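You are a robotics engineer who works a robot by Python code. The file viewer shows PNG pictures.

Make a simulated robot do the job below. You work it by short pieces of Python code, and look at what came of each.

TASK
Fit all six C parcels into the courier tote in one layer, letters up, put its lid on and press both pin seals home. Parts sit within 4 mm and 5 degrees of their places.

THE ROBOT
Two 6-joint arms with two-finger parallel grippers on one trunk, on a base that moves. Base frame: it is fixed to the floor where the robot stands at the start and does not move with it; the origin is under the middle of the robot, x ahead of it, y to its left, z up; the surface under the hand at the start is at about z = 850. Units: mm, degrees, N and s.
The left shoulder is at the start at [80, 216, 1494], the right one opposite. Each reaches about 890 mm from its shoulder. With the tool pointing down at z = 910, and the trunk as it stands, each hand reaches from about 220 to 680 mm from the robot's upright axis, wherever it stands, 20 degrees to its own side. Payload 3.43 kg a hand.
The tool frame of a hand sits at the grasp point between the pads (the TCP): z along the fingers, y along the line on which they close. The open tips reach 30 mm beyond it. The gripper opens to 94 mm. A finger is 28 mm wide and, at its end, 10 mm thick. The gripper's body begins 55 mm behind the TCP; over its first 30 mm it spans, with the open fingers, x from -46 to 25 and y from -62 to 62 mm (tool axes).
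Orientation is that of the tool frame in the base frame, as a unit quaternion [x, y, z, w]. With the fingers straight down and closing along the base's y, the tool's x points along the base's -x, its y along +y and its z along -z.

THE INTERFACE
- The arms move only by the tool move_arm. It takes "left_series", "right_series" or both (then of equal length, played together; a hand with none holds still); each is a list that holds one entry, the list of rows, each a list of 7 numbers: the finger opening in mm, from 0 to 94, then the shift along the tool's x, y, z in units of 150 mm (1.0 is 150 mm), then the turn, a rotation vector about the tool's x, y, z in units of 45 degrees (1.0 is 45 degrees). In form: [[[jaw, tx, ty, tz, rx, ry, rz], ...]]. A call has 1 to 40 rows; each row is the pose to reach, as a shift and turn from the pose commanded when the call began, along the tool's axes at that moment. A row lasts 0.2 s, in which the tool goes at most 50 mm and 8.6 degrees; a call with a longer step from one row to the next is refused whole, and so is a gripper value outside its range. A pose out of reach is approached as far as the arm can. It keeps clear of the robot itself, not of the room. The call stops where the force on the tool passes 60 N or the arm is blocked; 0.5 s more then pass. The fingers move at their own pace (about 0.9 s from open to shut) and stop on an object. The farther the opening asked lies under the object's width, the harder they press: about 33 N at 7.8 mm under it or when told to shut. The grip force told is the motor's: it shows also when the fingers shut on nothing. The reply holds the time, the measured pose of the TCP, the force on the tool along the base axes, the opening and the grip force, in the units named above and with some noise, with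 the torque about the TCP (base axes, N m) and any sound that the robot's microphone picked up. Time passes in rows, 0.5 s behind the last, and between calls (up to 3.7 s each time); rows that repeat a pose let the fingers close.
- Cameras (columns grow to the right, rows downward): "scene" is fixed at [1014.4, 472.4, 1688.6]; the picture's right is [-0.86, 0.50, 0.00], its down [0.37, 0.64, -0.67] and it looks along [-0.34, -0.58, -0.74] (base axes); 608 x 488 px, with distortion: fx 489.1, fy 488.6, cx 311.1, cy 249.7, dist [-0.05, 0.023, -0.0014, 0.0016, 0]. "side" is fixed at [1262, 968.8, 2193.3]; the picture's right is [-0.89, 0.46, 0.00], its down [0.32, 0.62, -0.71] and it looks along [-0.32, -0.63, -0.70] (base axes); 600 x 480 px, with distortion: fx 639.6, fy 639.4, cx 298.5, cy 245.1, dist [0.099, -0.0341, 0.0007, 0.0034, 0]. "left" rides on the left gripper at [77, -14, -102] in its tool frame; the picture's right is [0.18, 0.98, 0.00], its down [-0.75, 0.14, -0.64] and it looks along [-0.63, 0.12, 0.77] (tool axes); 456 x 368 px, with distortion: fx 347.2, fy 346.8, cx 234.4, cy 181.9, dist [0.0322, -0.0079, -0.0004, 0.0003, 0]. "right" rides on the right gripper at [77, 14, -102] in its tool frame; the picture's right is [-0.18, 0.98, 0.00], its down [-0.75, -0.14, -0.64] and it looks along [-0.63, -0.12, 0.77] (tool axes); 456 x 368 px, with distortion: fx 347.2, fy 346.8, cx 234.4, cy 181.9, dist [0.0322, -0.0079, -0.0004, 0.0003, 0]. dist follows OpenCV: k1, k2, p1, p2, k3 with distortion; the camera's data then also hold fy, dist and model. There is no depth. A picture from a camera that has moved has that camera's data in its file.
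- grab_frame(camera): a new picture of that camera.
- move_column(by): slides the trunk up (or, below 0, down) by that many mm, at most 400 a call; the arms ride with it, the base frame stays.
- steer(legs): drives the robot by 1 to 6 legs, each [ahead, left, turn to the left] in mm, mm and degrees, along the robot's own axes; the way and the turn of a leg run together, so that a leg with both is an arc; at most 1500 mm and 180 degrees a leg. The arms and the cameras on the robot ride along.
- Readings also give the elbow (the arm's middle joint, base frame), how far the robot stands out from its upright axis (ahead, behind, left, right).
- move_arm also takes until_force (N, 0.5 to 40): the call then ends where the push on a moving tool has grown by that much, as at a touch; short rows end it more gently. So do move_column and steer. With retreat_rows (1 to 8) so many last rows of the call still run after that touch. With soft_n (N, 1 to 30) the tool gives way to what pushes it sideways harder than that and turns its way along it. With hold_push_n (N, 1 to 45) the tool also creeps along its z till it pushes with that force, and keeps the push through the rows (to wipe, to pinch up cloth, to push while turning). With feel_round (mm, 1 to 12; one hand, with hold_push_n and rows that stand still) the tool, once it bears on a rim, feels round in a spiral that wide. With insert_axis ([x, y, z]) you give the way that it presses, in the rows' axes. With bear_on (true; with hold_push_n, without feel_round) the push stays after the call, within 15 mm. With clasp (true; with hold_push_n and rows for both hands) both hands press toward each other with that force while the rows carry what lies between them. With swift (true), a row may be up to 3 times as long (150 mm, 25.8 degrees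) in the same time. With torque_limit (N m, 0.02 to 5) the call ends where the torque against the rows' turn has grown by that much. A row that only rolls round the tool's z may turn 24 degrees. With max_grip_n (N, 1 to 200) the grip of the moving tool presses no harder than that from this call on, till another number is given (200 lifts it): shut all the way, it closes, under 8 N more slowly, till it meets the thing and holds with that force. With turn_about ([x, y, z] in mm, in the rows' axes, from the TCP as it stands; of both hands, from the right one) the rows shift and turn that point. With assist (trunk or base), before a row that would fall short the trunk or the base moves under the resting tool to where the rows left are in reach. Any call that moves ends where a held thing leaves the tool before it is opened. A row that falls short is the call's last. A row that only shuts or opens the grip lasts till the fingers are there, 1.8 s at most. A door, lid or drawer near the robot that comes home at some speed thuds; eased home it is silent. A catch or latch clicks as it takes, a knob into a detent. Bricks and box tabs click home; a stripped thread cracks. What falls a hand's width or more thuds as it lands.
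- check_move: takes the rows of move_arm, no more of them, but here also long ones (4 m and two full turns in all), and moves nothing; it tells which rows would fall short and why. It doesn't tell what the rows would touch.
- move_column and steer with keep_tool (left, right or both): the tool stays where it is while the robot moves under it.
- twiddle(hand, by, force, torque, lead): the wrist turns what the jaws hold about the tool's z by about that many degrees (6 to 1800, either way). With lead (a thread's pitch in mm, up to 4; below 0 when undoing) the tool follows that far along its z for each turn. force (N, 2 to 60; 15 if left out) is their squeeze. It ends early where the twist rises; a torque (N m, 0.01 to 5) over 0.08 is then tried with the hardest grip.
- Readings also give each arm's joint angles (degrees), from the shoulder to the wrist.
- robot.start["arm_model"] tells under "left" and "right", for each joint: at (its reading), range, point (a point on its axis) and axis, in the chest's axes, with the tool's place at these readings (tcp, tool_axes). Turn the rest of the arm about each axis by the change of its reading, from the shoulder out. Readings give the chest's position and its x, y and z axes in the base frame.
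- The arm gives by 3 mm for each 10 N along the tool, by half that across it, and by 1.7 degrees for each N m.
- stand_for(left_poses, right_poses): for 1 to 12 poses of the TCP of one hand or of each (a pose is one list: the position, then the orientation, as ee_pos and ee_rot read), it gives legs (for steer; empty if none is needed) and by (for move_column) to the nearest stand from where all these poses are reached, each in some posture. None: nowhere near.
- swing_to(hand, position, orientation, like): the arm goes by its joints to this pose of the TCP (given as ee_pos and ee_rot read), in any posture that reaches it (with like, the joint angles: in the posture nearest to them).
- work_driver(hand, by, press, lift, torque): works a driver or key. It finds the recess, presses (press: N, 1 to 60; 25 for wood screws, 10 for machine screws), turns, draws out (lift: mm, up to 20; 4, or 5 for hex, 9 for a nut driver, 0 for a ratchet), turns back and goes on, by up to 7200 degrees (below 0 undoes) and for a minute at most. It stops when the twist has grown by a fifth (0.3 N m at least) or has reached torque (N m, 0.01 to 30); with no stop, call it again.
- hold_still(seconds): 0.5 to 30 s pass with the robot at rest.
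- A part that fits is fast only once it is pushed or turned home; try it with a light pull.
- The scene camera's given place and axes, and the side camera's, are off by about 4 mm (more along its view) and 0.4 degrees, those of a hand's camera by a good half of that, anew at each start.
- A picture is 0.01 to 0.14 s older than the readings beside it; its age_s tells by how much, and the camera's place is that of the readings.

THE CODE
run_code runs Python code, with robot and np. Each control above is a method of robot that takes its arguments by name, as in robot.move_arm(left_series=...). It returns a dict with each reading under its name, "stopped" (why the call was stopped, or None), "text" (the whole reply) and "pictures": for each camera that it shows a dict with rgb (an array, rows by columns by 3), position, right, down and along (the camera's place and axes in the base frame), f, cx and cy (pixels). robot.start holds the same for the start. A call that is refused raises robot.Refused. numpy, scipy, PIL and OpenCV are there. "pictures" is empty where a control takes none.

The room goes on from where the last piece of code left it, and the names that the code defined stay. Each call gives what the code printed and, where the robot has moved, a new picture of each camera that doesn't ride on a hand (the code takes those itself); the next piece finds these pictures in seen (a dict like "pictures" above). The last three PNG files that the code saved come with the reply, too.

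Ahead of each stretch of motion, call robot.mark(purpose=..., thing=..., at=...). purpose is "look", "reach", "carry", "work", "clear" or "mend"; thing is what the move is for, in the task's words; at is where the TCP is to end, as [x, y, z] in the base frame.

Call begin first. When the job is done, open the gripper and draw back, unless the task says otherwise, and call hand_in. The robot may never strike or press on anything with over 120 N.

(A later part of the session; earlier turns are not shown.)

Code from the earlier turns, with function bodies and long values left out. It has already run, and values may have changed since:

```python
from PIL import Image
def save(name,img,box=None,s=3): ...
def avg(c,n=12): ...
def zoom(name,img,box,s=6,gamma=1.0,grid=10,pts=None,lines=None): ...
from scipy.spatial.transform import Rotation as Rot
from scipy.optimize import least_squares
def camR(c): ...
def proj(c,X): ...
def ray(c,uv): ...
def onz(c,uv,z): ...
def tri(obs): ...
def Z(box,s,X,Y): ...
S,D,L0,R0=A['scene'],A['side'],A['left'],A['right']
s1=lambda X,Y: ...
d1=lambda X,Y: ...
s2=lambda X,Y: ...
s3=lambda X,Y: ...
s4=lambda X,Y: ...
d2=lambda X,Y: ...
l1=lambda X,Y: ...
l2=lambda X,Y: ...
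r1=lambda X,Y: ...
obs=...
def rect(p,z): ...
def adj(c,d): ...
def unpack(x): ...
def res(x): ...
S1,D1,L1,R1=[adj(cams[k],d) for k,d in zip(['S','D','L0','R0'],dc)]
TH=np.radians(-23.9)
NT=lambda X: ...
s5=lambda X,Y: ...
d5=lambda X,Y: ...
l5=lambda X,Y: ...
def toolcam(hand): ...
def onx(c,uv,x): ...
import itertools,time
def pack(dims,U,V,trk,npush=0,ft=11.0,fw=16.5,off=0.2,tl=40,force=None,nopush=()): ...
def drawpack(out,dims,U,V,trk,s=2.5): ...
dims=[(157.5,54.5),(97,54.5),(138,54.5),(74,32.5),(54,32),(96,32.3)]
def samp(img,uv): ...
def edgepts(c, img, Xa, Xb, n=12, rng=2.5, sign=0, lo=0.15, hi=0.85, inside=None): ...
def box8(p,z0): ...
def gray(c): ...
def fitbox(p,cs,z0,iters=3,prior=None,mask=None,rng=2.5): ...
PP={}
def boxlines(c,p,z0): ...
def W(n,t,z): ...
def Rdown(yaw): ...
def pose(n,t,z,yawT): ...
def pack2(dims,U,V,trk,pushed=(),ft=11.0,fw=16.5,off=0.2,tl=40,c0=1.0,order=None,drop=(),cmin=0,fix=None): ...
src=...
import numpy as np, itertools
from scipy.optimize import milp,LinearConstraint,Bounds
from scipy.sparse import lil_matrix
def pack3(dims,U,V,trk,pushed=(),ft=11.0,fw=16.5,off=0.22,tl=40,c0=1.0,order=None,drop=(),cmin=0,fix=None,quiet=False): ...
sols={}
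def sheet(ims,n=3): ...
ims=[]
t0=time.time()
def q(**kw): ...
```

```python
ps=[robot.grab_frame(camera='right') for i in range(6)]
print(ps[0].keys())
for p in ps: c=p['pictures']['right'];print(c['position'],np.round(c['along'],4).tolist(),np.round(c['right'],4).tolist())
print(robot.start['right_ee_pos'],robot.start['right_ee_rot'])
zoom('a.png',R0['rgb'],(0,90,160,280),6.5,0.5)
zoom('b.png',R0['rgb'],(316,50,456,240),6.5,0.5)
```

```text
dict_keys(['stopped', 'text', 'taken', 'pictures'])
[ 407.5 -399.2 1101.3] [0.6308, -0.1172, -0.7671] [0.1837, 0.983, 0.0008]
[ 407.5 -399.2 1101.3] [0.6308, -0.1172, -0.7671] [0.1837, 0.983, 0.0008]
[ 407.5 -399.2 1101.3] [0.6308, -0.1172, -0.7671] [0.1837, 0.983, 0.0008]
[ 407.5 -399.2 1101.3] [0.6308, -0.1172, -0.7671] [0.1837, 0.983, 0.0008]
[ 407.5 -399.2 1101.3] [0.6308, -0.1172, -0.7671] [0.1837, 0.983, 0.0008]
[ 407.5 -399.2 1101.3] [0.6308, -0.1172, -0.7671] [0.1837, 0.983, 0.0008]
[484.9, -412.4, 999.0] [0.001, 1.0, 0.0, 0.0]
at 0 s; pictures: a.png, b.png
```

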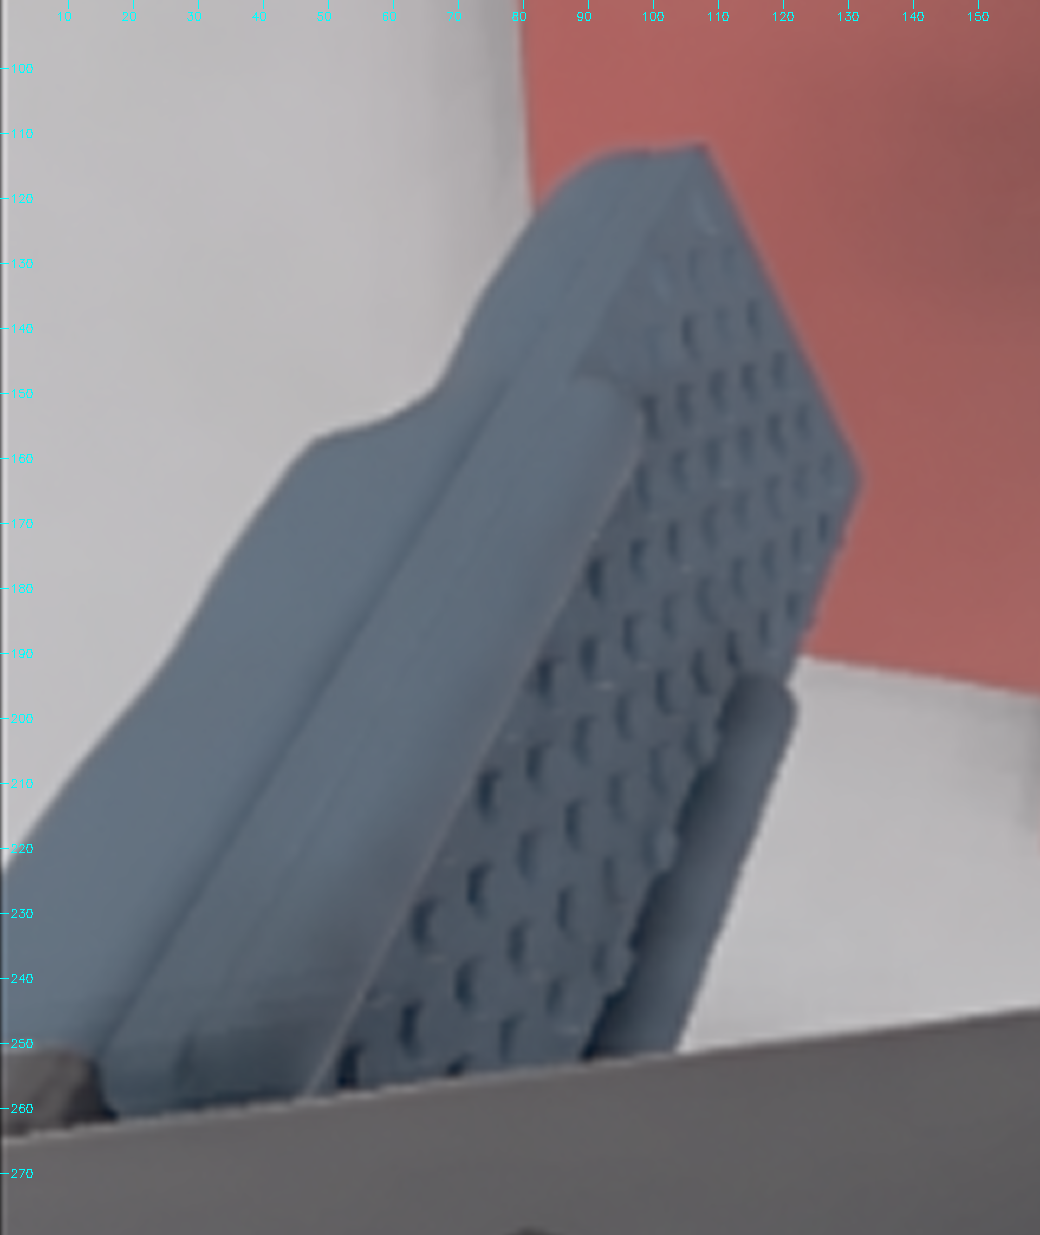

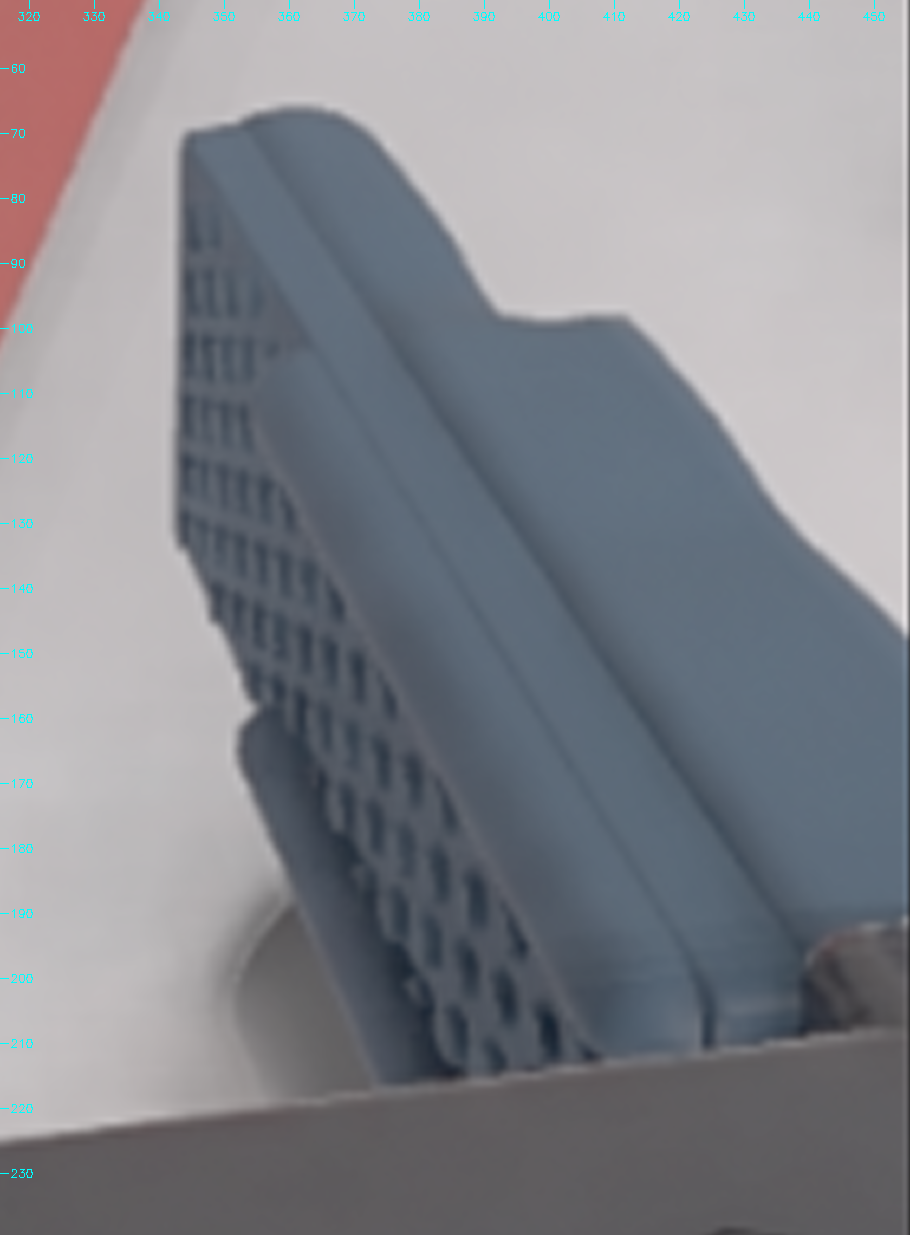

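```python
ra=lambda X,Y:Z((0,90),6.5,X,Y); rb=lambda X,Y:Z((316,50),6.5,X,Y)
MOUNT=dict(position=np.array([77.,14,-102]))
Rs=Rot.from_quat(robot.start['right_ee_rot']).as_matrix()
rc=dict(R0);rc['position']=np.array([77.,14,-102]);print(camR(R0)@Rs)
al=np.array([-77.,-14.35,93.7]);
rc['right'],rc['down'],rc['along']=camR(R0)@Rs
tipF=[ra(706,143),rb(184,133)];tipB=[ra(863,478),rb(176,540)]
print(onx(rc,tipF,14),onx(rc,tipB,-14))
print(onx(rc,[ra(600,153),ra(440,385),ra(312,440),ra(165,670),rb(355,120),rb(495,315),rb(628,318),rb(790,525)],14))
print('rail',onx(rc,[ra(640,440),ra(330,1060),rb(255,420),rb(570,1010)],12),onx(rc,[ra(797,710),ra(682,1040),rb(238,750),rb(372,1075)],-14))

from scipy.spatial.transform import Slerp
from scipy.interpolate import CubicSpline
THd=np.degrees(TH)
ST={'r':robot.start}
def RT(yawT): return Rdown(yawT+THd)
def yawT(R):
    x=-R.as_matrix()[:,0];return (np.degrees(np.arctan2(x[1],x[0]))-THd+180)%360-180
def cur(h='right'):
    r=ST['r'];return np.array(r[h+'_ee_pos'],float),Rot.from_quat(r[h+'_ee_rot'])
def ntz(p): return np.r_[NT(p),p[2]]
def show(r,h='right'):
    p,R=cur(h);z=R.as_matrix()[:,2]
    print('t %.1f'%r['t'],'stop',r['stopped'],'| ntz',ntz(p),'yaw %.2f'%yawT(R),'tilt',np.degrees(NT(z)),'gap',r[h+'_finger_gap'],'grip',r[h+'_finger_force'],'F',np.r_[NT(np.array(r[h+'_wrist_force'])),r[h+'_wrist_force'][2]],'T',r[h+'_torque'],'\n   q',r[h+'_joint angles'],'chest',r['chest position'])
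    ex=[l for l in r['text'].split('\n') if not l.startswith(('t:','left_','right_','trunk','robot x','stands','chest'))]
    if ex: print('  ',ex)
def path(wps,h='right',v=42,w=7.5,blend=25,start=None,ease=True):
    """wps: list of (n,t,z,yaw,jaw); corners are rounded; returns list of poses, one per row"""
    p0,R0_=cur(h);y0=yawT(R0_)
    if start is None: start=np.r_[ntz(p0),y0,JAW[h]]
    Pn=np.array([start]+[list(x) for x in wps],float)
    Pn[0,3]+=360*np.round((Pn[1,3]-Pn[0,3])/360)
    seg=lambda a,b:max(np.linalg.norm((b-a)[:3]),abs(b[3]-a[3])*v/w,abs(b[4]-a[4])*v/22)
    pts=[Pn[0]]
    for i in range(1,len(Pn)-1):
        a,b,c=Pn[i-1:i+2];la,lc=np.linalg.norm((b-a)[:3])+1e-6,np.linalg.norm((c-b)[:3])+1e-6
        bl=blend[i-1] if hasattr(blend,'__len__') else blend
        A_=b+(a-b)*min(.5,bl/la);C_=b+(c-b)*min(.5,bl/lc)
        for s in np.linspace(0,1,9): pts.append((1-s)**2*A_+2*s*(1-s)*b+s*s*C_)
    pts.append(Pn[-1]);pts=np.array(pts)
    L=np.r_[0,np.cumsum([seg(a,b) for a,b in zip(pts[:-1],pts[1:])])]
    n=max(1,int(np.ceil(L[-1]/v+(1.2 if ease and L[-1]>12 else 0))))
    sp=np.ones(n)
    if ease and n>=3: sp[0]=.55;sp[-1]=.35
    if ease and n>=6: sp[-2]=.9
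    s=np.cumsum(sp)/sp.sum()*L[-1]
    return np.array([np.interp(s,L,pts[:,k]) for k in range(5)]).T
JAW={'left':94.,'right':94.}
def torows(poses,h='right',ref=None):
    p0,R0_=cur(h) if ref is None else ref;rows=[]
    for n,t,z,y,j in poses:
        d=R0_.inv().apply(W(n,t,z)-p0)/150;rv=(R0_.inv()*RT(y)).as_rotvec(degrees=True)/45
        rows.append([float(np.clip(j,0,94)),*map(float,d),*map(float,rv)])
    return rows
def check(poses,h='right'):
    print(len(poses),robot.check_move(**{h+'_series':[torows(poses,h)]})['text'])
def run(poses,h='right',**kw):
    r=robot.move_arm(**{h+'_series':[torows(poses,h)]},**kw);ST['r']=r;JAW[h]=float(poses[-1][4]);show(r,h);return r
print(ntz(cur()[0]),yawT(cur()[1]),ntz(cur('left')[0]))
pr=path([(578,-5,1010,84,80)]);print(pr);check(pr)
pl=path([(*NT(np.array([430,430.])),1030,24+30,94)],'left');check(pl,'left')
```

```text
[[-0.18  0.98 -0.  ]
 [-0.75 -0.14 -0.64]
 [-0.63 -0.12  0.77]]
[[ 14.   -53.6   34.72]
 [ 14.    47.43  35.25]] [[-14.   -53.22  33.89]
 [-14.    46.77  32.36]]
[[ 14.   -61.55  35.92]
 [ 14.   -62.34   8.37]
 [ 14.   -68.64   4.43]
 [ 14.   -67.69 -15.68]
 [ 14.    56.96  32.79]
 [ 14.    56.58   7.03]
 [ 14.    62.2    4.54]
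 [ 14.    61.61 -15.25]]
rail [[ 12.   -48.92   2.25]
 [ 12.   -48.44 -41.77]
 [ 12.    43.74   3.87]
 [ 12.    43.55 -40.75]] [[-14.   -51.67   7.97]
 [-14.   -51.28 -19.6 ]
 [-14.    44.96   8.73]
 [-14.    44.62 -19.08]]
[ 610.4  -180.59  999.  ] 23.785408479170997 [ 512.81  356.31 1105.9 ]
[[ 608.38 -169.61  999.69   27.55   93.12]
 [ 604.69 -149.66 1000.94   34.39   91.53]
 [ 601.01 -129.71 1002.19   41.23   89.94]
 [ 597.33 -109.75 1003.44   48.08   88.35]
 [ 593.65  -89.8  1004.69   54.92   86.76]
 [ 589.97  -69.85 1005.94   61.76   85.17]
 [ 586.28  -49.89 1007.19   68.6    83.58]
 [ 582.6   -29.94 1008.44   75.45   81.99]
 [ 579.29  -11.98 1009.56   81.61   80.56]
 [ 578.     -5.   1010.     84.     80.  ]]
10 every row is in reach
11 left hand would fall short: row 2, 3, 4, 5, 6, 7, 8 (row 2: joint 5 at its end (1 is at the shoulder); short by 19.0 mm and 2.0 degrees; another posture of the arm reaches the last pose; with assist the robot looks for a place from which the rows are in reach)
at 0 s; pictures: scene, side
```

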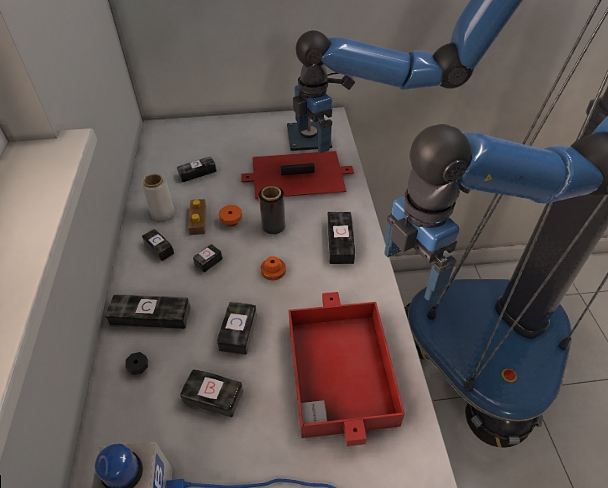

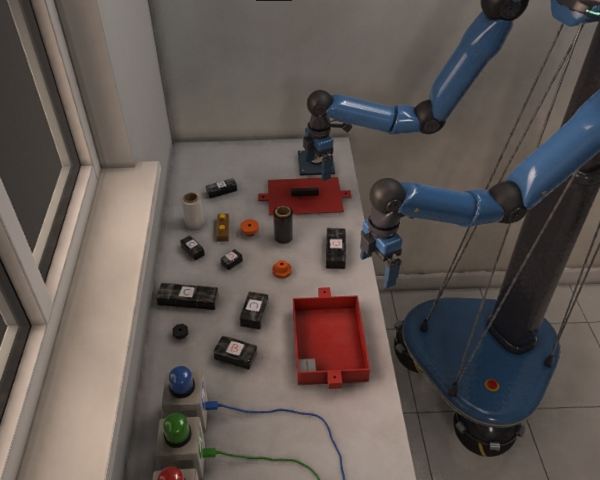

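```python
B2=lambda x,y:tuple(NT(np.array([x,y],float)))
pl=path([(*B2(605,170),1060,30,94),(*B2(570,330),1030,42,94),(*B2(470,450),1030,54,94)],'left',blend=60);check(pl,'left')
pr=path([(569,12,1000,84,80)])
n=max(len(pl),len(pr));pad=lambda p:np.vstack([p]+[p[-1:]]*(n-len(p)))
ck=robot.check_move(left_series=[torows(pad(pl),'left')],right_series=[torows(pad(pr))])['text'];print(ck)
V={}
def look(name,n=6,h='right'):
    c=avg(h,n);p,R=cur(h);c['tcp']=p;c['R']=R;c['gap']=ST['r'][h+'_finger_gap'];V[name]=c;return c
if 'short' not in ck:
    robot.mark(purpose='reach',thing='C parcel (138 mm)',at=list(W(569,12,1000)))
    r=robot.move_arm(left_series=[torows(pad(pl),'left')],right_series=[torows(pad(pr))]);ST['r']=r;JAW['right']=80;show(r);show(r,'left')
    c=look('p3');zoom('a.png',c['rgb'],(0,0,456,280),2.8,0.7,grid=20)
    print(c['R'].inv().apply(c['position']-c['tcp']),np.round(camR(c)@c['R'].as_matrix(),4).tolist())
```

```text
11 every row is in reach
every row is in reach
t 3.2 stop None | ntz [ 569.47   10.52 1001.7 ] yaw 84.06 tilt [-0.12  0.23] gap 79.9 grip 0.0 F [0.94 0.09 0.1 ] T [0.02, 0.01, -0.01] 
   q [0.8, 14.9, 0.0, 91.5, 0.2, -106.4, -60.8] chest [0.5, 1.2, 1493.2]
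   ["left joints allow a turn about the tool's z of: [170.0, -170.0]", "right joints allow a turn about the tool's z of: [230.0, -110.0]"]
t 3.2 stop None | ntz [ 244.48  600.98 1029.2 ] yaw 53.70 tilt [ 0.23 -0.11] gap 94.0 grip 0.1 F [ 0.77 -0.75 -0.1 ] T [-0.02, -0.03, 0.0] 
   q [31.3, 17.2, 0.0, 93.4, 0.2, -110.6, -1.4] chest [0.5, 1.2, 1493.2]
   ["left joints allow a turn about the tool's z of: [170.0, -170.0]", "right joints allow a turn about the tool's z of: [230.0, -110.0]"]
[  78.47   15.31 -101.26] [[-0.1863, 0.9825, 0.0029], [-0.7537, -0.1411, -0.6419], [-0.6302, -0.1218, 0.7668]]
at 3 s; pictures: scene, side, a.png
```

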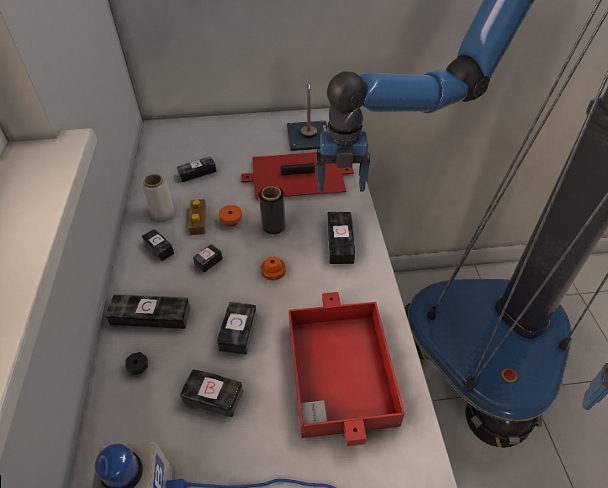

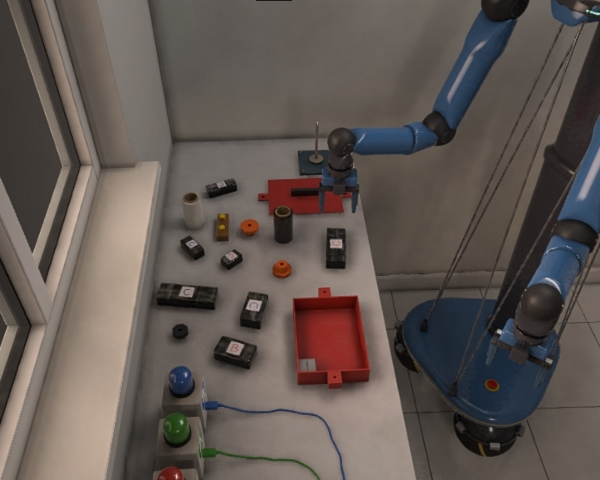

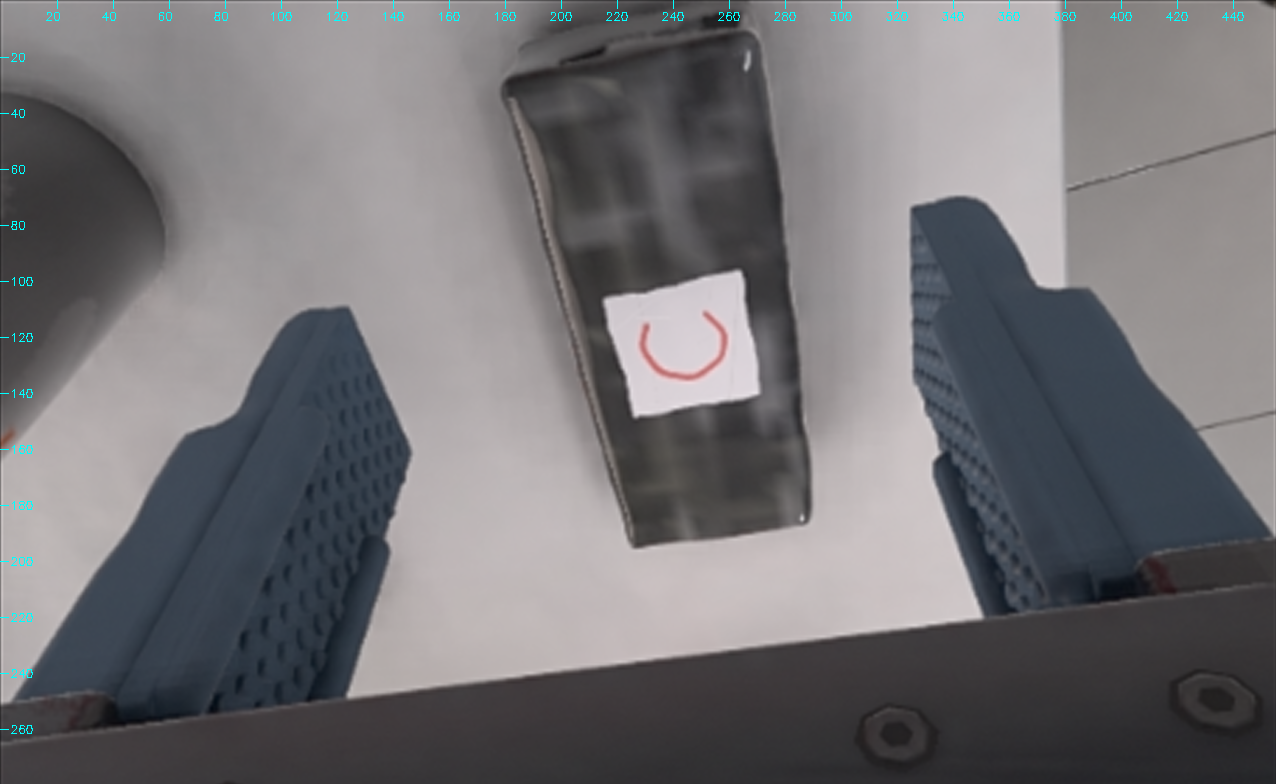

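```python
def mountaxes(sg):
    al=np.array([-0.6305,-0.118*sg,0.7671]);al/=np.linalg.norm(al);rt=np.array([-0.1837*sg,0.983,0]);rt-=al*(rt@al);rt/=np.linalg.norm(rt)
    return np.array([rt,np.cross(al,rt),al])
MR=mountaxes(1);MP=np.array([77.,14,-102])
def tcp_from_cam(c):
    Rm=camR(c).T@MR;u,s,vt=np.linalg.svd(Rm);Rm=u@vt
    return c['position']-Rm@MP,Rot.from_matrix(Rm)
V['R0']=R0
for k in V: p,R=tcp_from_cam(V[k]);print(k,ntz(p),yawT(R),np.degrees(NT(R.as_matrix()[:,2])))
h28=lambda X,Y:Z((0,0),2.8,X,Y)
obs['l3a']=[('S',s4(721,811)),('D',d2(1016,543)),('p3',h28(604,298))]
obs['l3b']=[('S',s4(826,806)),('D',d2(1084,543)),('p3',h28(741,270))]
obs['l3c']=[('S',s4(833,887)),('D',d2(1086,594)),('p3',h28(760,393))]
obs['l3d']=[('S',s4(729,892)),('D',d2(1018,596)),('p3',h28(634,417))]
obs['lide1']=[('S',s4(81,447)),('D',d2(622,297)),('R0',r1(547,752))]
obs['lide2']=[('S',s4(81,499)),('D',d2(623,333)),('R0',r1(654,768))]
fing=[(94,14,-1,tipF[0]),(94,14,1,tipF[1]),(94,-14,-1,tipB[0]),(94,-14,1,tipB[1]),
      (80,14,-1,h28(349,306)),(80,14,1,h28(911,207)),(80,-14,-1,h28(412,451)),(80,-14,1,h28(913,380))]
fingL=[(94,14,-1,l1(541,458)),(94,-14,-1,l1(551,825)),(94,14,1,l2(1138,262)),(94,-14,1,l2(978,612))]
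groups={'rim':['holeA','holeB','earA1','earA2','earB1','earB2','rim_farB','rim_nearB','rim_nearA','rim_farA'],'table':['bot_nearB','bot_farB'],'lid':['lidh1','lidh2','lidc1','lidc2','lidc3','lidc4','lide1','lide2'],'pin':['pin1','pin2']}
zprior={'table':(850,3),'rim':(900,20),'lid':(854,10),'pin':(885,20)}
def mountcam(d,sg=1):
    c=dict(R0);M=mountaxes(sg);c['position']=MP*[1,sg,1]+d[:3];c['right'],c['down'],c['along']=M@Rot.from_rotvec(np.radians(d[3:])).as_matrix().T;return c
def handcam(c,d,e=None,sg=1):
    Rm=camR(c).T@mountaxes(sg);p=c['position']-Rm@(MP*[1,sg,1]);m=mountcam(d,sg);q=dict(c)
    q['position']=p+Rm@m['position'];q['right'],q['down'],q['along']=camR(m)@Rm.T
    return q if e is None else adj(q,e)
CAL={}
def bundle(verbose=True,vs=(0.3,0.05)):
    pn=list(obs);hv=sorted({c for o in obs.values() for c,_ in o}-{'S','D','L0'});gn=list(groups)
    raw={'S':S,'D':D,'L0':L0,**V}
    x0=np.r_[np.zeros(24+6*len(hv)),[zprior[g][0] for g in gn],1.5,30,14,np.concatenate([tri([(raw[c],uv) for c,uv in obs[k]])[0] if len(obs[k])>1 else onz(raw[obs[k][0][0]],obs[k][0][1],870)[0] for k in pn])]
    def un(x):
        d=x[:24].reshape(4,6);e=x[24:24+6*len(hv)].reshape(-1,6);n=24+6*len(hv)
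        C={'S':adj(S,d[0]),'D':adj(D,d[1]),'L0':handcam(L0,d[2],None,-1)}
        for k,ee in zip(hv,e): C[k]=handcam(V[k],d[3],ee)
        return d,e,C,dict(zip(gn,x[n:n+len(gn)])),x[n+len(gn):n+len(gn)+3],dict(zip(pn,x[n+len(gn)+3:].reshape(-1,3)))
    byc={}
    for k in pn:
        for c,uv in obs[k]: byc.setdefault(c,[]).append((k,uv))
    def res(x):
        d,e,C,z,(dg,tz,w),X=un(x);r=[]
        for c,l in byc.items(): r+=list(((proj(C[c],[X[k] for k,_ in l])-[uv for _,uv in l])/(0.3 if c in 'SD' else 0.4)).ravel())
        for g in gn:
            r+=[(X[k][2]-z[g])/0.3 for k in groups[g]];r.append((z[g]-zprior[g][0])/zprior[g][1])
        r.append((z['lid']-z['table']-3)/1.5)
        for F,m in ((fing,mountcam(d[3])),(fingL,mountcam(d[2],-1))):
            r+=list(((proj(m,[[np.sign(xx)*w,s*(g/2+dg),tz] for g,xx,s,_ in F])-[f[3] for f in F])/0.7).ravel())
        r+=[(dg-1)/2,(tz-30)/1,(w-14)/.7]
        for dd,(a,b) in zip(d,[(3,.28),(3,.28),(2,.18),(2,.18)]): r+=list(dd[:3]/a)+list(dd[3:]/b)
        r+=list((e/([vs[0]]*3+[vs[1]]*3)).ravel())
        return np.array(r)
    so=least_squares(res,x0,loss='soft_l1');d,e,C,z,fg,X=un(so.x)
    CAL.update(d=d,C=C,z=z,X=X,fg=fg,e=dict(zip(hv,e)))
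    if verbose:
        print('cost',so.cost,len(so.fun));print(d);print({k:round(v,2) for k,v in z.items()},fg);print(dict(zip(hv,e)))
        for c,l in byc.items():
            E=proj(C[c],[X[k] for k,_ in l])-[uv for _,uv in l];print(c,'rms',E.std().round(2),[(k,ee.round(1).tolist()) for (k,_),ee in zip(l,E) if abs(ee).max()>0.9])
bundle()
X=CAL['X']
for k in ['l3a','l3b','l3c','l3d','holeA','holeB','lidh1','pin1','pin2']: print(k,ntz(X[k]))
C=CAL['C'];zt=CAL['z']['table']
q,e,ms=fitbox(PP['P3'],[C['S'],C['D'],C['p3']],zt,prior=(PP['P3'],np.array([5,5,.1,5,5,2.])),rng=4,iters=4)
print(NT(q[:2]),np.degrees(q[2]-TH),q[3:],e)
zoom('a.png',V['p3']['rgb'],(150,0,330,210),5,0.7,grid=20,lines=boxlines(C['p3'],q,zt))
```

```text
p3 [ 568.49    9.11 1000.99] 83.90958082966858 [0.04 0.21]
R0 [ 610.35 -181.37  999.31] 23.90750884517354 [-0.01  0.05]
cost 26.204039121208687 250
[[-2.98 -2.36 -1.79  0.    0.17 -0.2 ]
 [-0.16 -1.03  1.47 -0.02  0.12 -0.09]
 [-0.44 -0.74  0.93 -0.05  0.09 -0.14]
 [-3.04  2.72  1.22  0.07 -0.02 -0.11]]
{'rim': np.float64(903.13), 'table': np.float64(851.9), 'lid': np.float64(857.41), 'pin': np.float64(887.92)} [ 1.12 29.72 13.89]
{'R0': array([-0.01, -0.06,  0.03, -0.01, -0.  , -0.01]), 'p3': array([-0.03,  0.  ,  0.02,  0.  ,  0.  ,  0.  ])}
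S rms 0.12 []
D rms 0.15 []
L0 rms 0.28 []
R0 rms 0.07 []
p3 rms 0.1 []
l3a [589.26  42.41 885.67]
l3b [555.13  44.5  886.29]
l3c [558.51  80.9  884.84]
l3d [592.9   79.09 884.3 ]
holeA [625.83 263.86 903.15]
holeB [625.45 532.52 903.24]
lidh1 [ 784.11 -194.06  857.48]
pin1 [909.12 -74.71 887.92]
pin2 [909.32 -24.47 887.92]
[574.26  62.6 ] 174.41399329841363 [ 56.51 133.72  31.45] 0.8452913300729046
at 3 s; pictures: a.png
```

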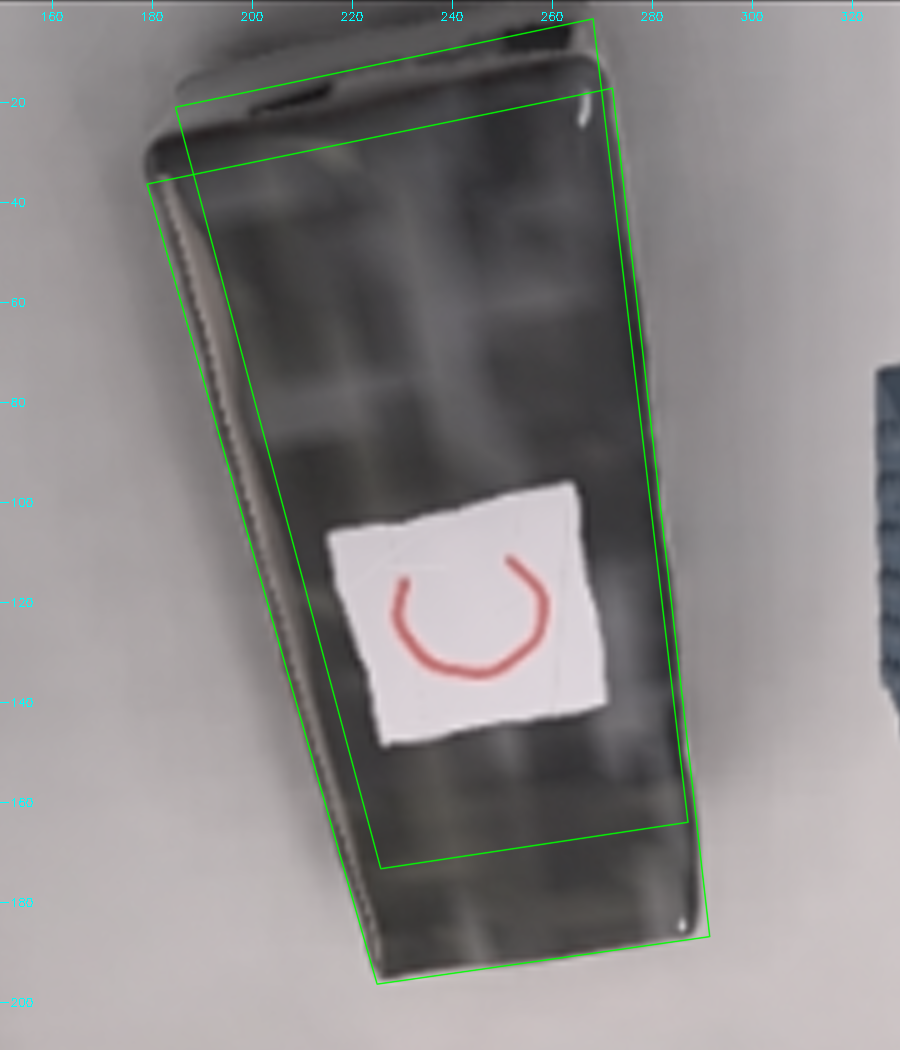

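```python
def quad(c,uv,z):
    Q=NT(onz(c,uv,z));ctr=Q.mean(0);a=(Q[1]-Q[0]+Q[2]-Q[3])/2;b=(Q[3]-Q[0]+Q[2]-Q[1])/2
    print('ctr',ctr,'a %.1f @%.1f'%(np.linalg.norm(a),np.degrees(np.arctan2(a[1],a[0]))),'b %.1f @%.1f'%(np.linalg.norm(b),np.degrees(np.arctan2(b[1],b[0]))));return Q
z5=lambda X,Y:Z((150,0),5,X,Y)
quad(C['p3'],[z5(138,143),z5(607,48),z5(702,932),z5(379,980)],882.5)
lc0=robot.grab_frame(camera='left')['pictures']['left']['position']
def cur(h='right'):
    r=ST['r'];p=np.array(r[h+'_ee_pos'],float);R=Rot.from_quat(r[h+'_ee_rot'])
    if h=='right':
        if ST.get('t')!=r['t']:
            ST['t']=r['t'];ST['cam']=tcp_from_cam(robot.grab_frame(camera='right')['pictures']['right'])
        p2,R2=ST['cam'];ST['diff']=ntz(p)-ntz(p2)
        p=(p+p2)/2;R=Rot.concatenate([R,R2]).mean()
    return p,R
g=(574.3,61.0,894,84.2)
ps=path([(g[0],g[1],945,g[3],76),(*g,76)],blend=30)
ps=np.vstack([ps,[[*g,40]]]);check(ps)
robot.mark(purpose='reach',thing='C parcel (138 mm)',at=list(W(*g[:3])))
r=run(ps,max_grip_n=25);print(ST['diff'],lc0,robot.grab_frame(camera='left')['pictures']['left']['position'])
c=look('p3g');zoom('a.png',c['rgb'],(0,0,456,280),2.8,0.7,grid=20)
```

```text
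ctr [574.17  60.37] a 55.7 @174.5 b 137.8 @84.2
6 every row is in reach
t 6.1 stop None | ntz [574.9   61.01 893.37] yaw 84.42 tilt [ 0.01 -0.21] gap 59.0 grip 22.5 F [ 0.04 -0.09 -0.7 ] T [0.0, 0.02, -0.01] 
   q [-4.8, 20.2, 0.0, 64.3, -0.2, -84.6, -55.8] chest [0.7, 1.1, 1493.2]
   ["right joints allow a turn about the tool's z of: [220.0, -110.0]"]
[0.17 1.46 0.65] [ 407.6  398.3 1133.3] [ 407.8  398.1 1133.3]
at 6 s; pictures: scene, side, a.png
```

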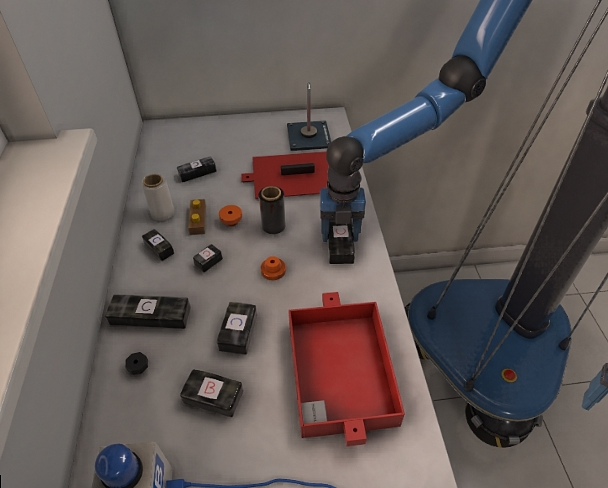

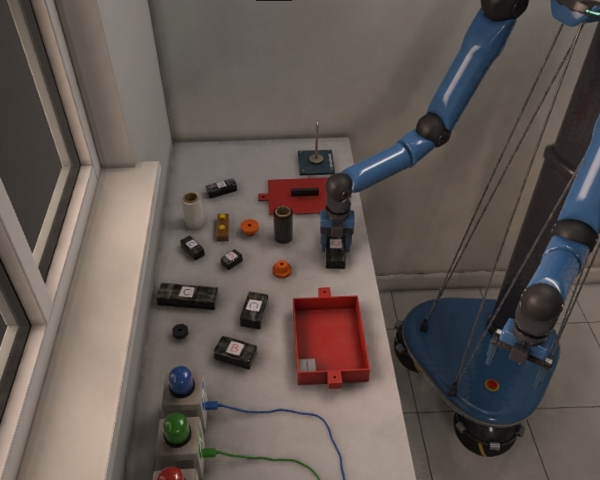

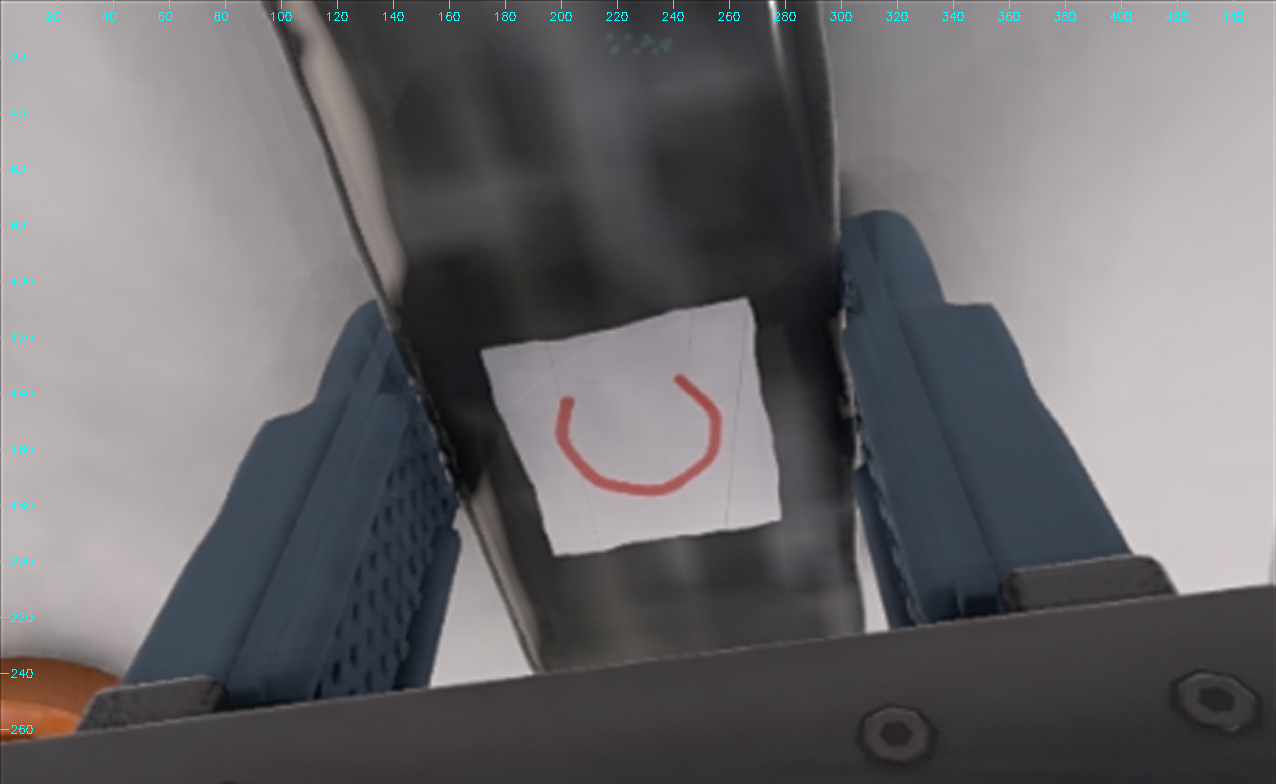

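```python
LOG=[]
def logit():
    cur();R=cur()[1];d=ST['diff'];LOG.append(R.inv().apply(W(*d)));
logit()
gp,gR=cur()
ps=path([(574.8,61,930,84.3,40),(565,85,975,55,40)],blend=25);check(ps)
robot.mark(purpose='carry',thing='C parcel (138 mm)',at=list(W(565,85,975)))
r=run(ps);logit();print(LOG,r['left_ee_pos'],robot.grab_frame(camera='left')['pictures']['left']['position'])
c=look('p3l');zoom('a.png',c['rgb'],(0,0,456,280),2.8,0.7,grid=20)
```

```text
6 every row is in reach
t 8.3 stop None | ntz [563.74  85.53 975.53] yaw 55.13 tilt [-0.02 -0.05] gap 59.0 grip 22.1 F [ 0.1   0.26 -1.7 ] T [0.0, 0.02, 0.02] 
   q [-8.0, 19.4, 0.0, 80.2, 0.0, -99.6, -23.2] chest [0.8, 1.1, 1493.2]
   ["right joints allow a turn about the tool's z of: [190.0, -150.0]"]
[array([-1.47, -0.02, -0.66]), array([-0.24, -0.16, -0.33])] [467.3, 450.2, 1029.2] [ 407.9  398.1 1133.3]
at 8 s; pictures: scene, side, a.png
```

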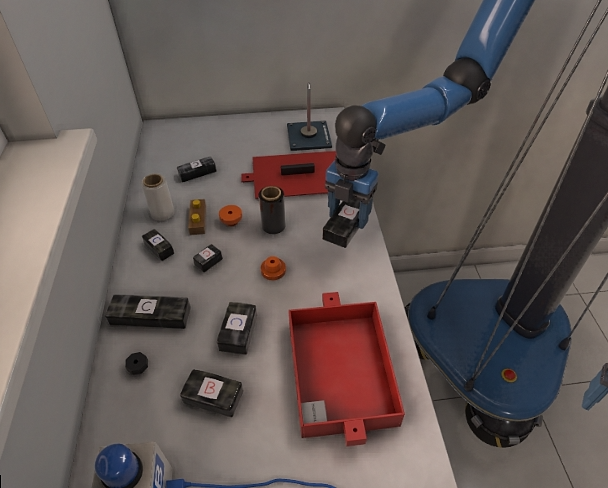

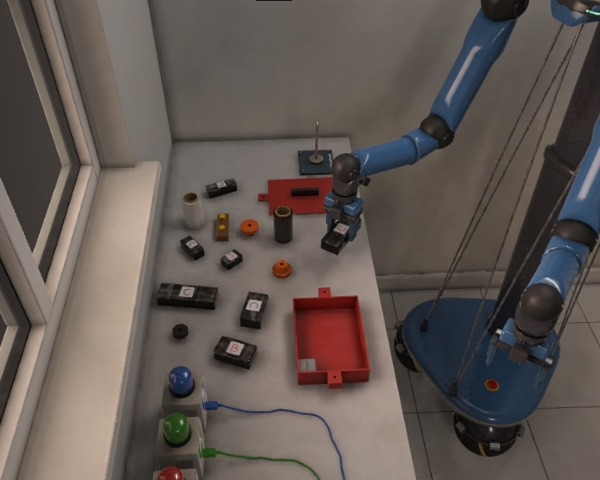

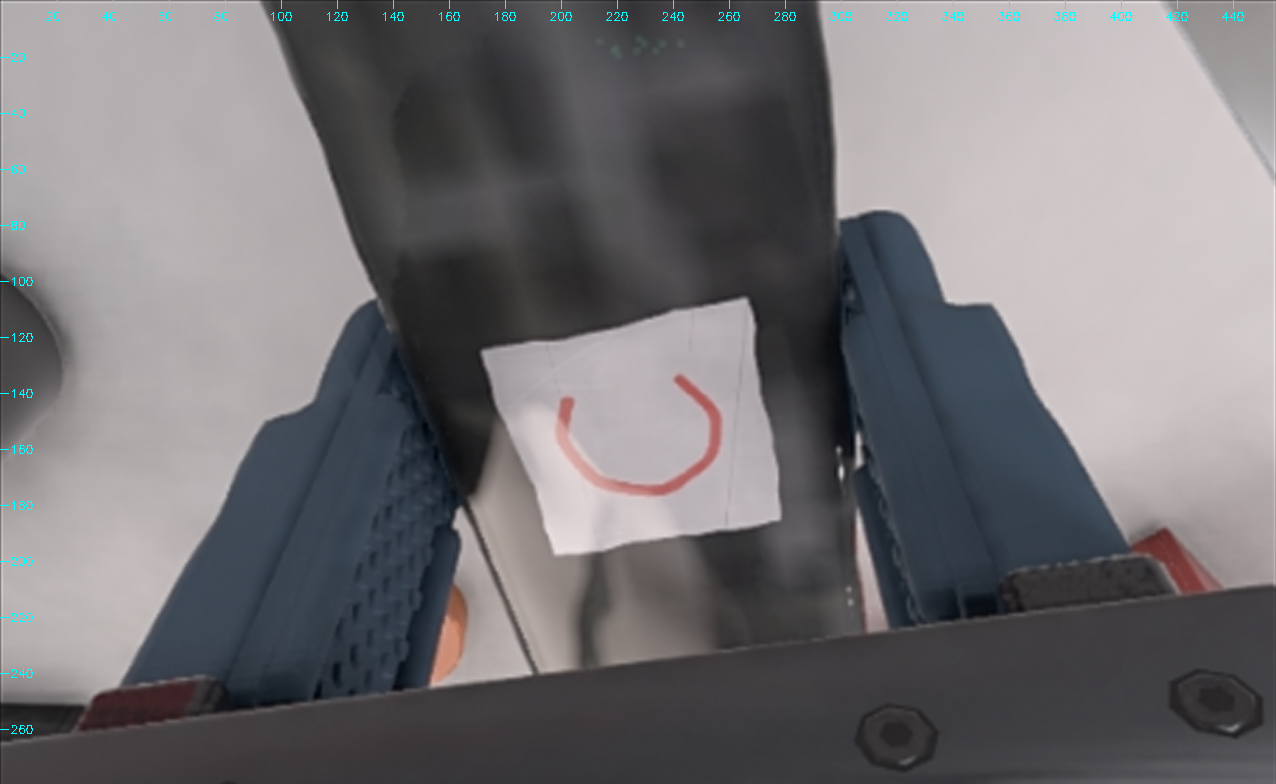

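```python
def cur(h='right'):
    r=ST['r'];p=np.array(r[h+'_ee_pos'],float);R=Rot.from_quat(r[h+'_ee_rot'])
    if h=='right':
        if ST.get('t')!=r['t']:
            ST['t']=r['t'];ST['cam']=tcp_from_cam(robot.grab_frame(camera='right')['pictures']['right'])
        ST['diff']=ntz(p)-ntz(ST['cam'][0]);return ST['cam']
    return p,R
p=cur()[0];a=np.radians(15);dest=np.array([354.5,49.6])+np.array([[np.cos(a),-np.sin(a)],[np.sin(a),np.cos(a)]])@p[:2]
robot.mark(purpose='carry',thing='C parcel (138 mm)',at=[*dest,975])
r=robot.steer(legs=[[358,3,15]]);ST['r']=r;show(r);print(r['text']);print(NT(np.array(r['robot x, y, heading'][:2])))
c=look('drv');zoom('a.png',c['rgb'],(0,0,456,280),2.8,0.7,grid=20)
```

```text
t 12.4 stop None | ntz [830.84 422.11 975.37] yaw 70.26 tilt [0.11 0.08] gap 59.0 grip 22.4 F [ 0.89 -0.04 -1.4 ] T [-0.01, -0.02, -0.05] 
   q [-7.9, 19.4, 0.0, 80.1, 0.0, -99.5, -23.3] chest [359.8, 51.5, 1493.8]
t: 12.4
left_ee_pos: [692.4, 606.9, 1031.7]
left_ee_rot: [-0.381, 0.924, -0.002, 0.001]
left_wrist_force: [0.3, 1.0, -1.3]
left_torque: [-0.02, 0.0, 0.03]
left_finger_gap: 94.0
left_finger_force: 0.0
left_joint angles: [31.3, 17.2, 0.0, 93.4, 0.2, -110.6, -1.4]
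left_elbow: [480.6, 383.8, 1158.0]
right_ee_pos: [930.8, 49.5, 976.4]
right_ee_rot: [-0.393, 0.92, 0.0, 0.001]
right_wrist_force: [0.8, -0.4, -1.4]
right_torque: [-0.01, -0.02, -0.05]
right_finger_gap: 59.0
right_finger_force: 22.4
right_joint angles: [-7.9, 19.4, 0.0, 80.1, 0.0, -99.5, -23.3]
right_elbow: [637.8, -73.0, 1164.2]
trunk travel left (down, up): [-825.0, 15.0]
robot x, y, heading: [360.6, 50.7, 15.4]
stands out: [597.0, 381.0, 512.0, 331.0]
chest position: [359.8, 51.5, 1493.8]
chest axes: [[0.9653, 0.2611, 0.0007], [-0.2611, 0.9653, 0.0], [-0.0007, -0.0002, 1.0]]
[309.14 192.45]
at 12 s; pictures: scene, side, a.png
```

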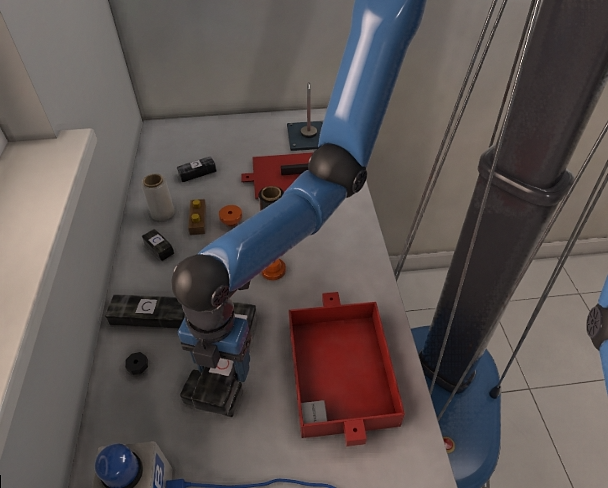

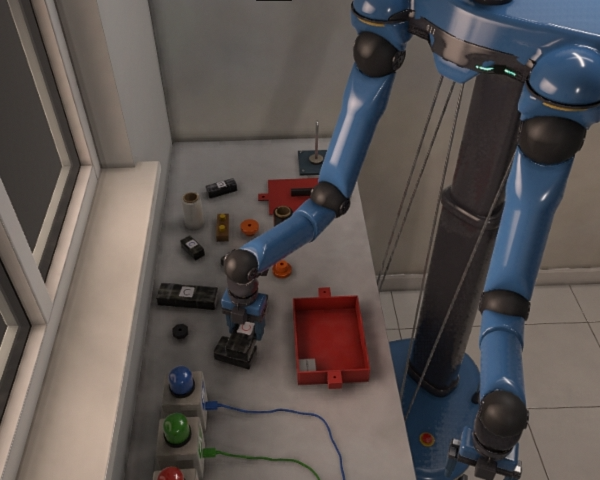

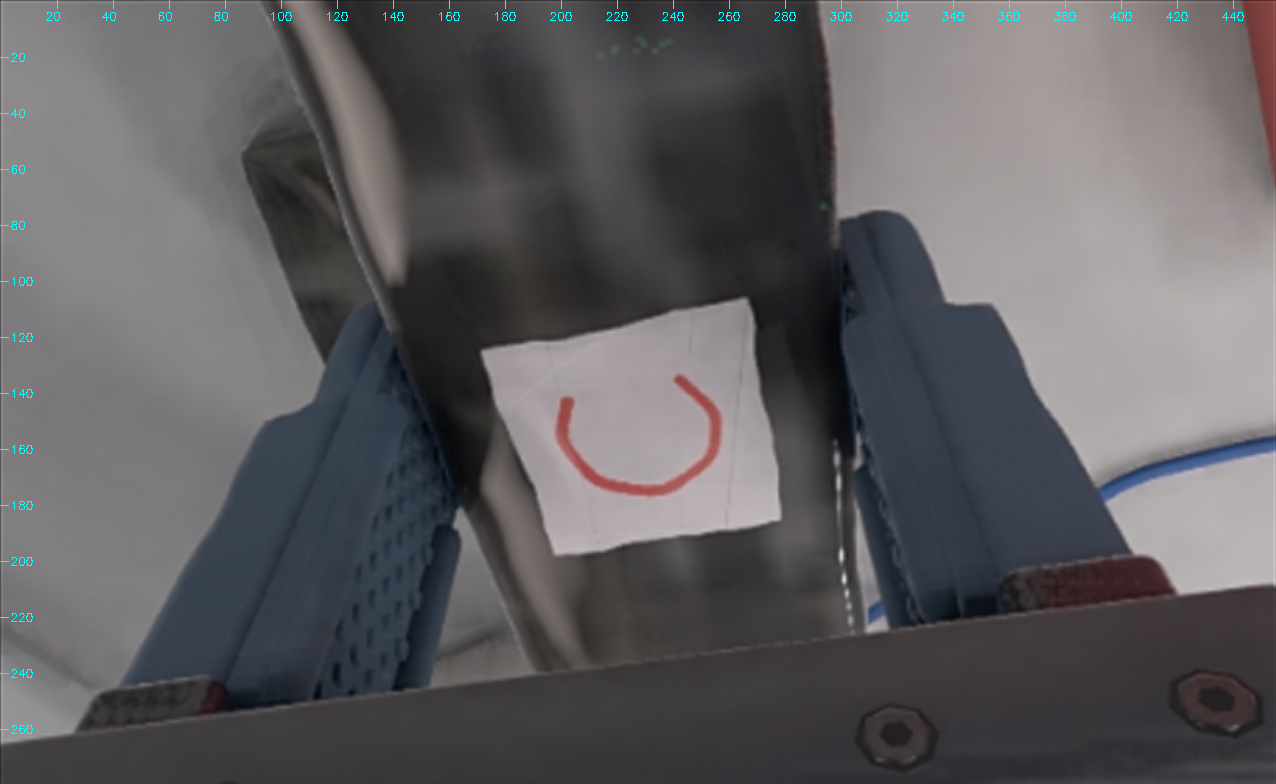

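```python
ps=path([(626,336,965,0,40)]);check(ps)
robot.mark(purpose='carry',thing='C parcel (138 mm)',at=list(W(626,336,965)))
r=run(ps);logit()
c=look('h3');zoom('a.png',c['rgb'],(0,0,456,280),2.8,0.7,grid=20)
```

```text
11 every row is in reach
t 14.9 stop None | ntz [628.26 338.96 964.7 ] yaw -0.01 tilt [ 0.05 -0.12] gap 59.0 grip 22.5 F [-0.   -0.98 -2.1 ] T [0.0, 0.01, -0.05] 
   q [-26.4, -10.3, 0.0, 114.1, -0.1, -103.9, 65.5] chest [360.5, 50.6, 1493.4]
   ["right joints allow a turn about the tool's z of: [100.0, -230.0]"]
at 15 s; pictures: scene, side, a.png
```

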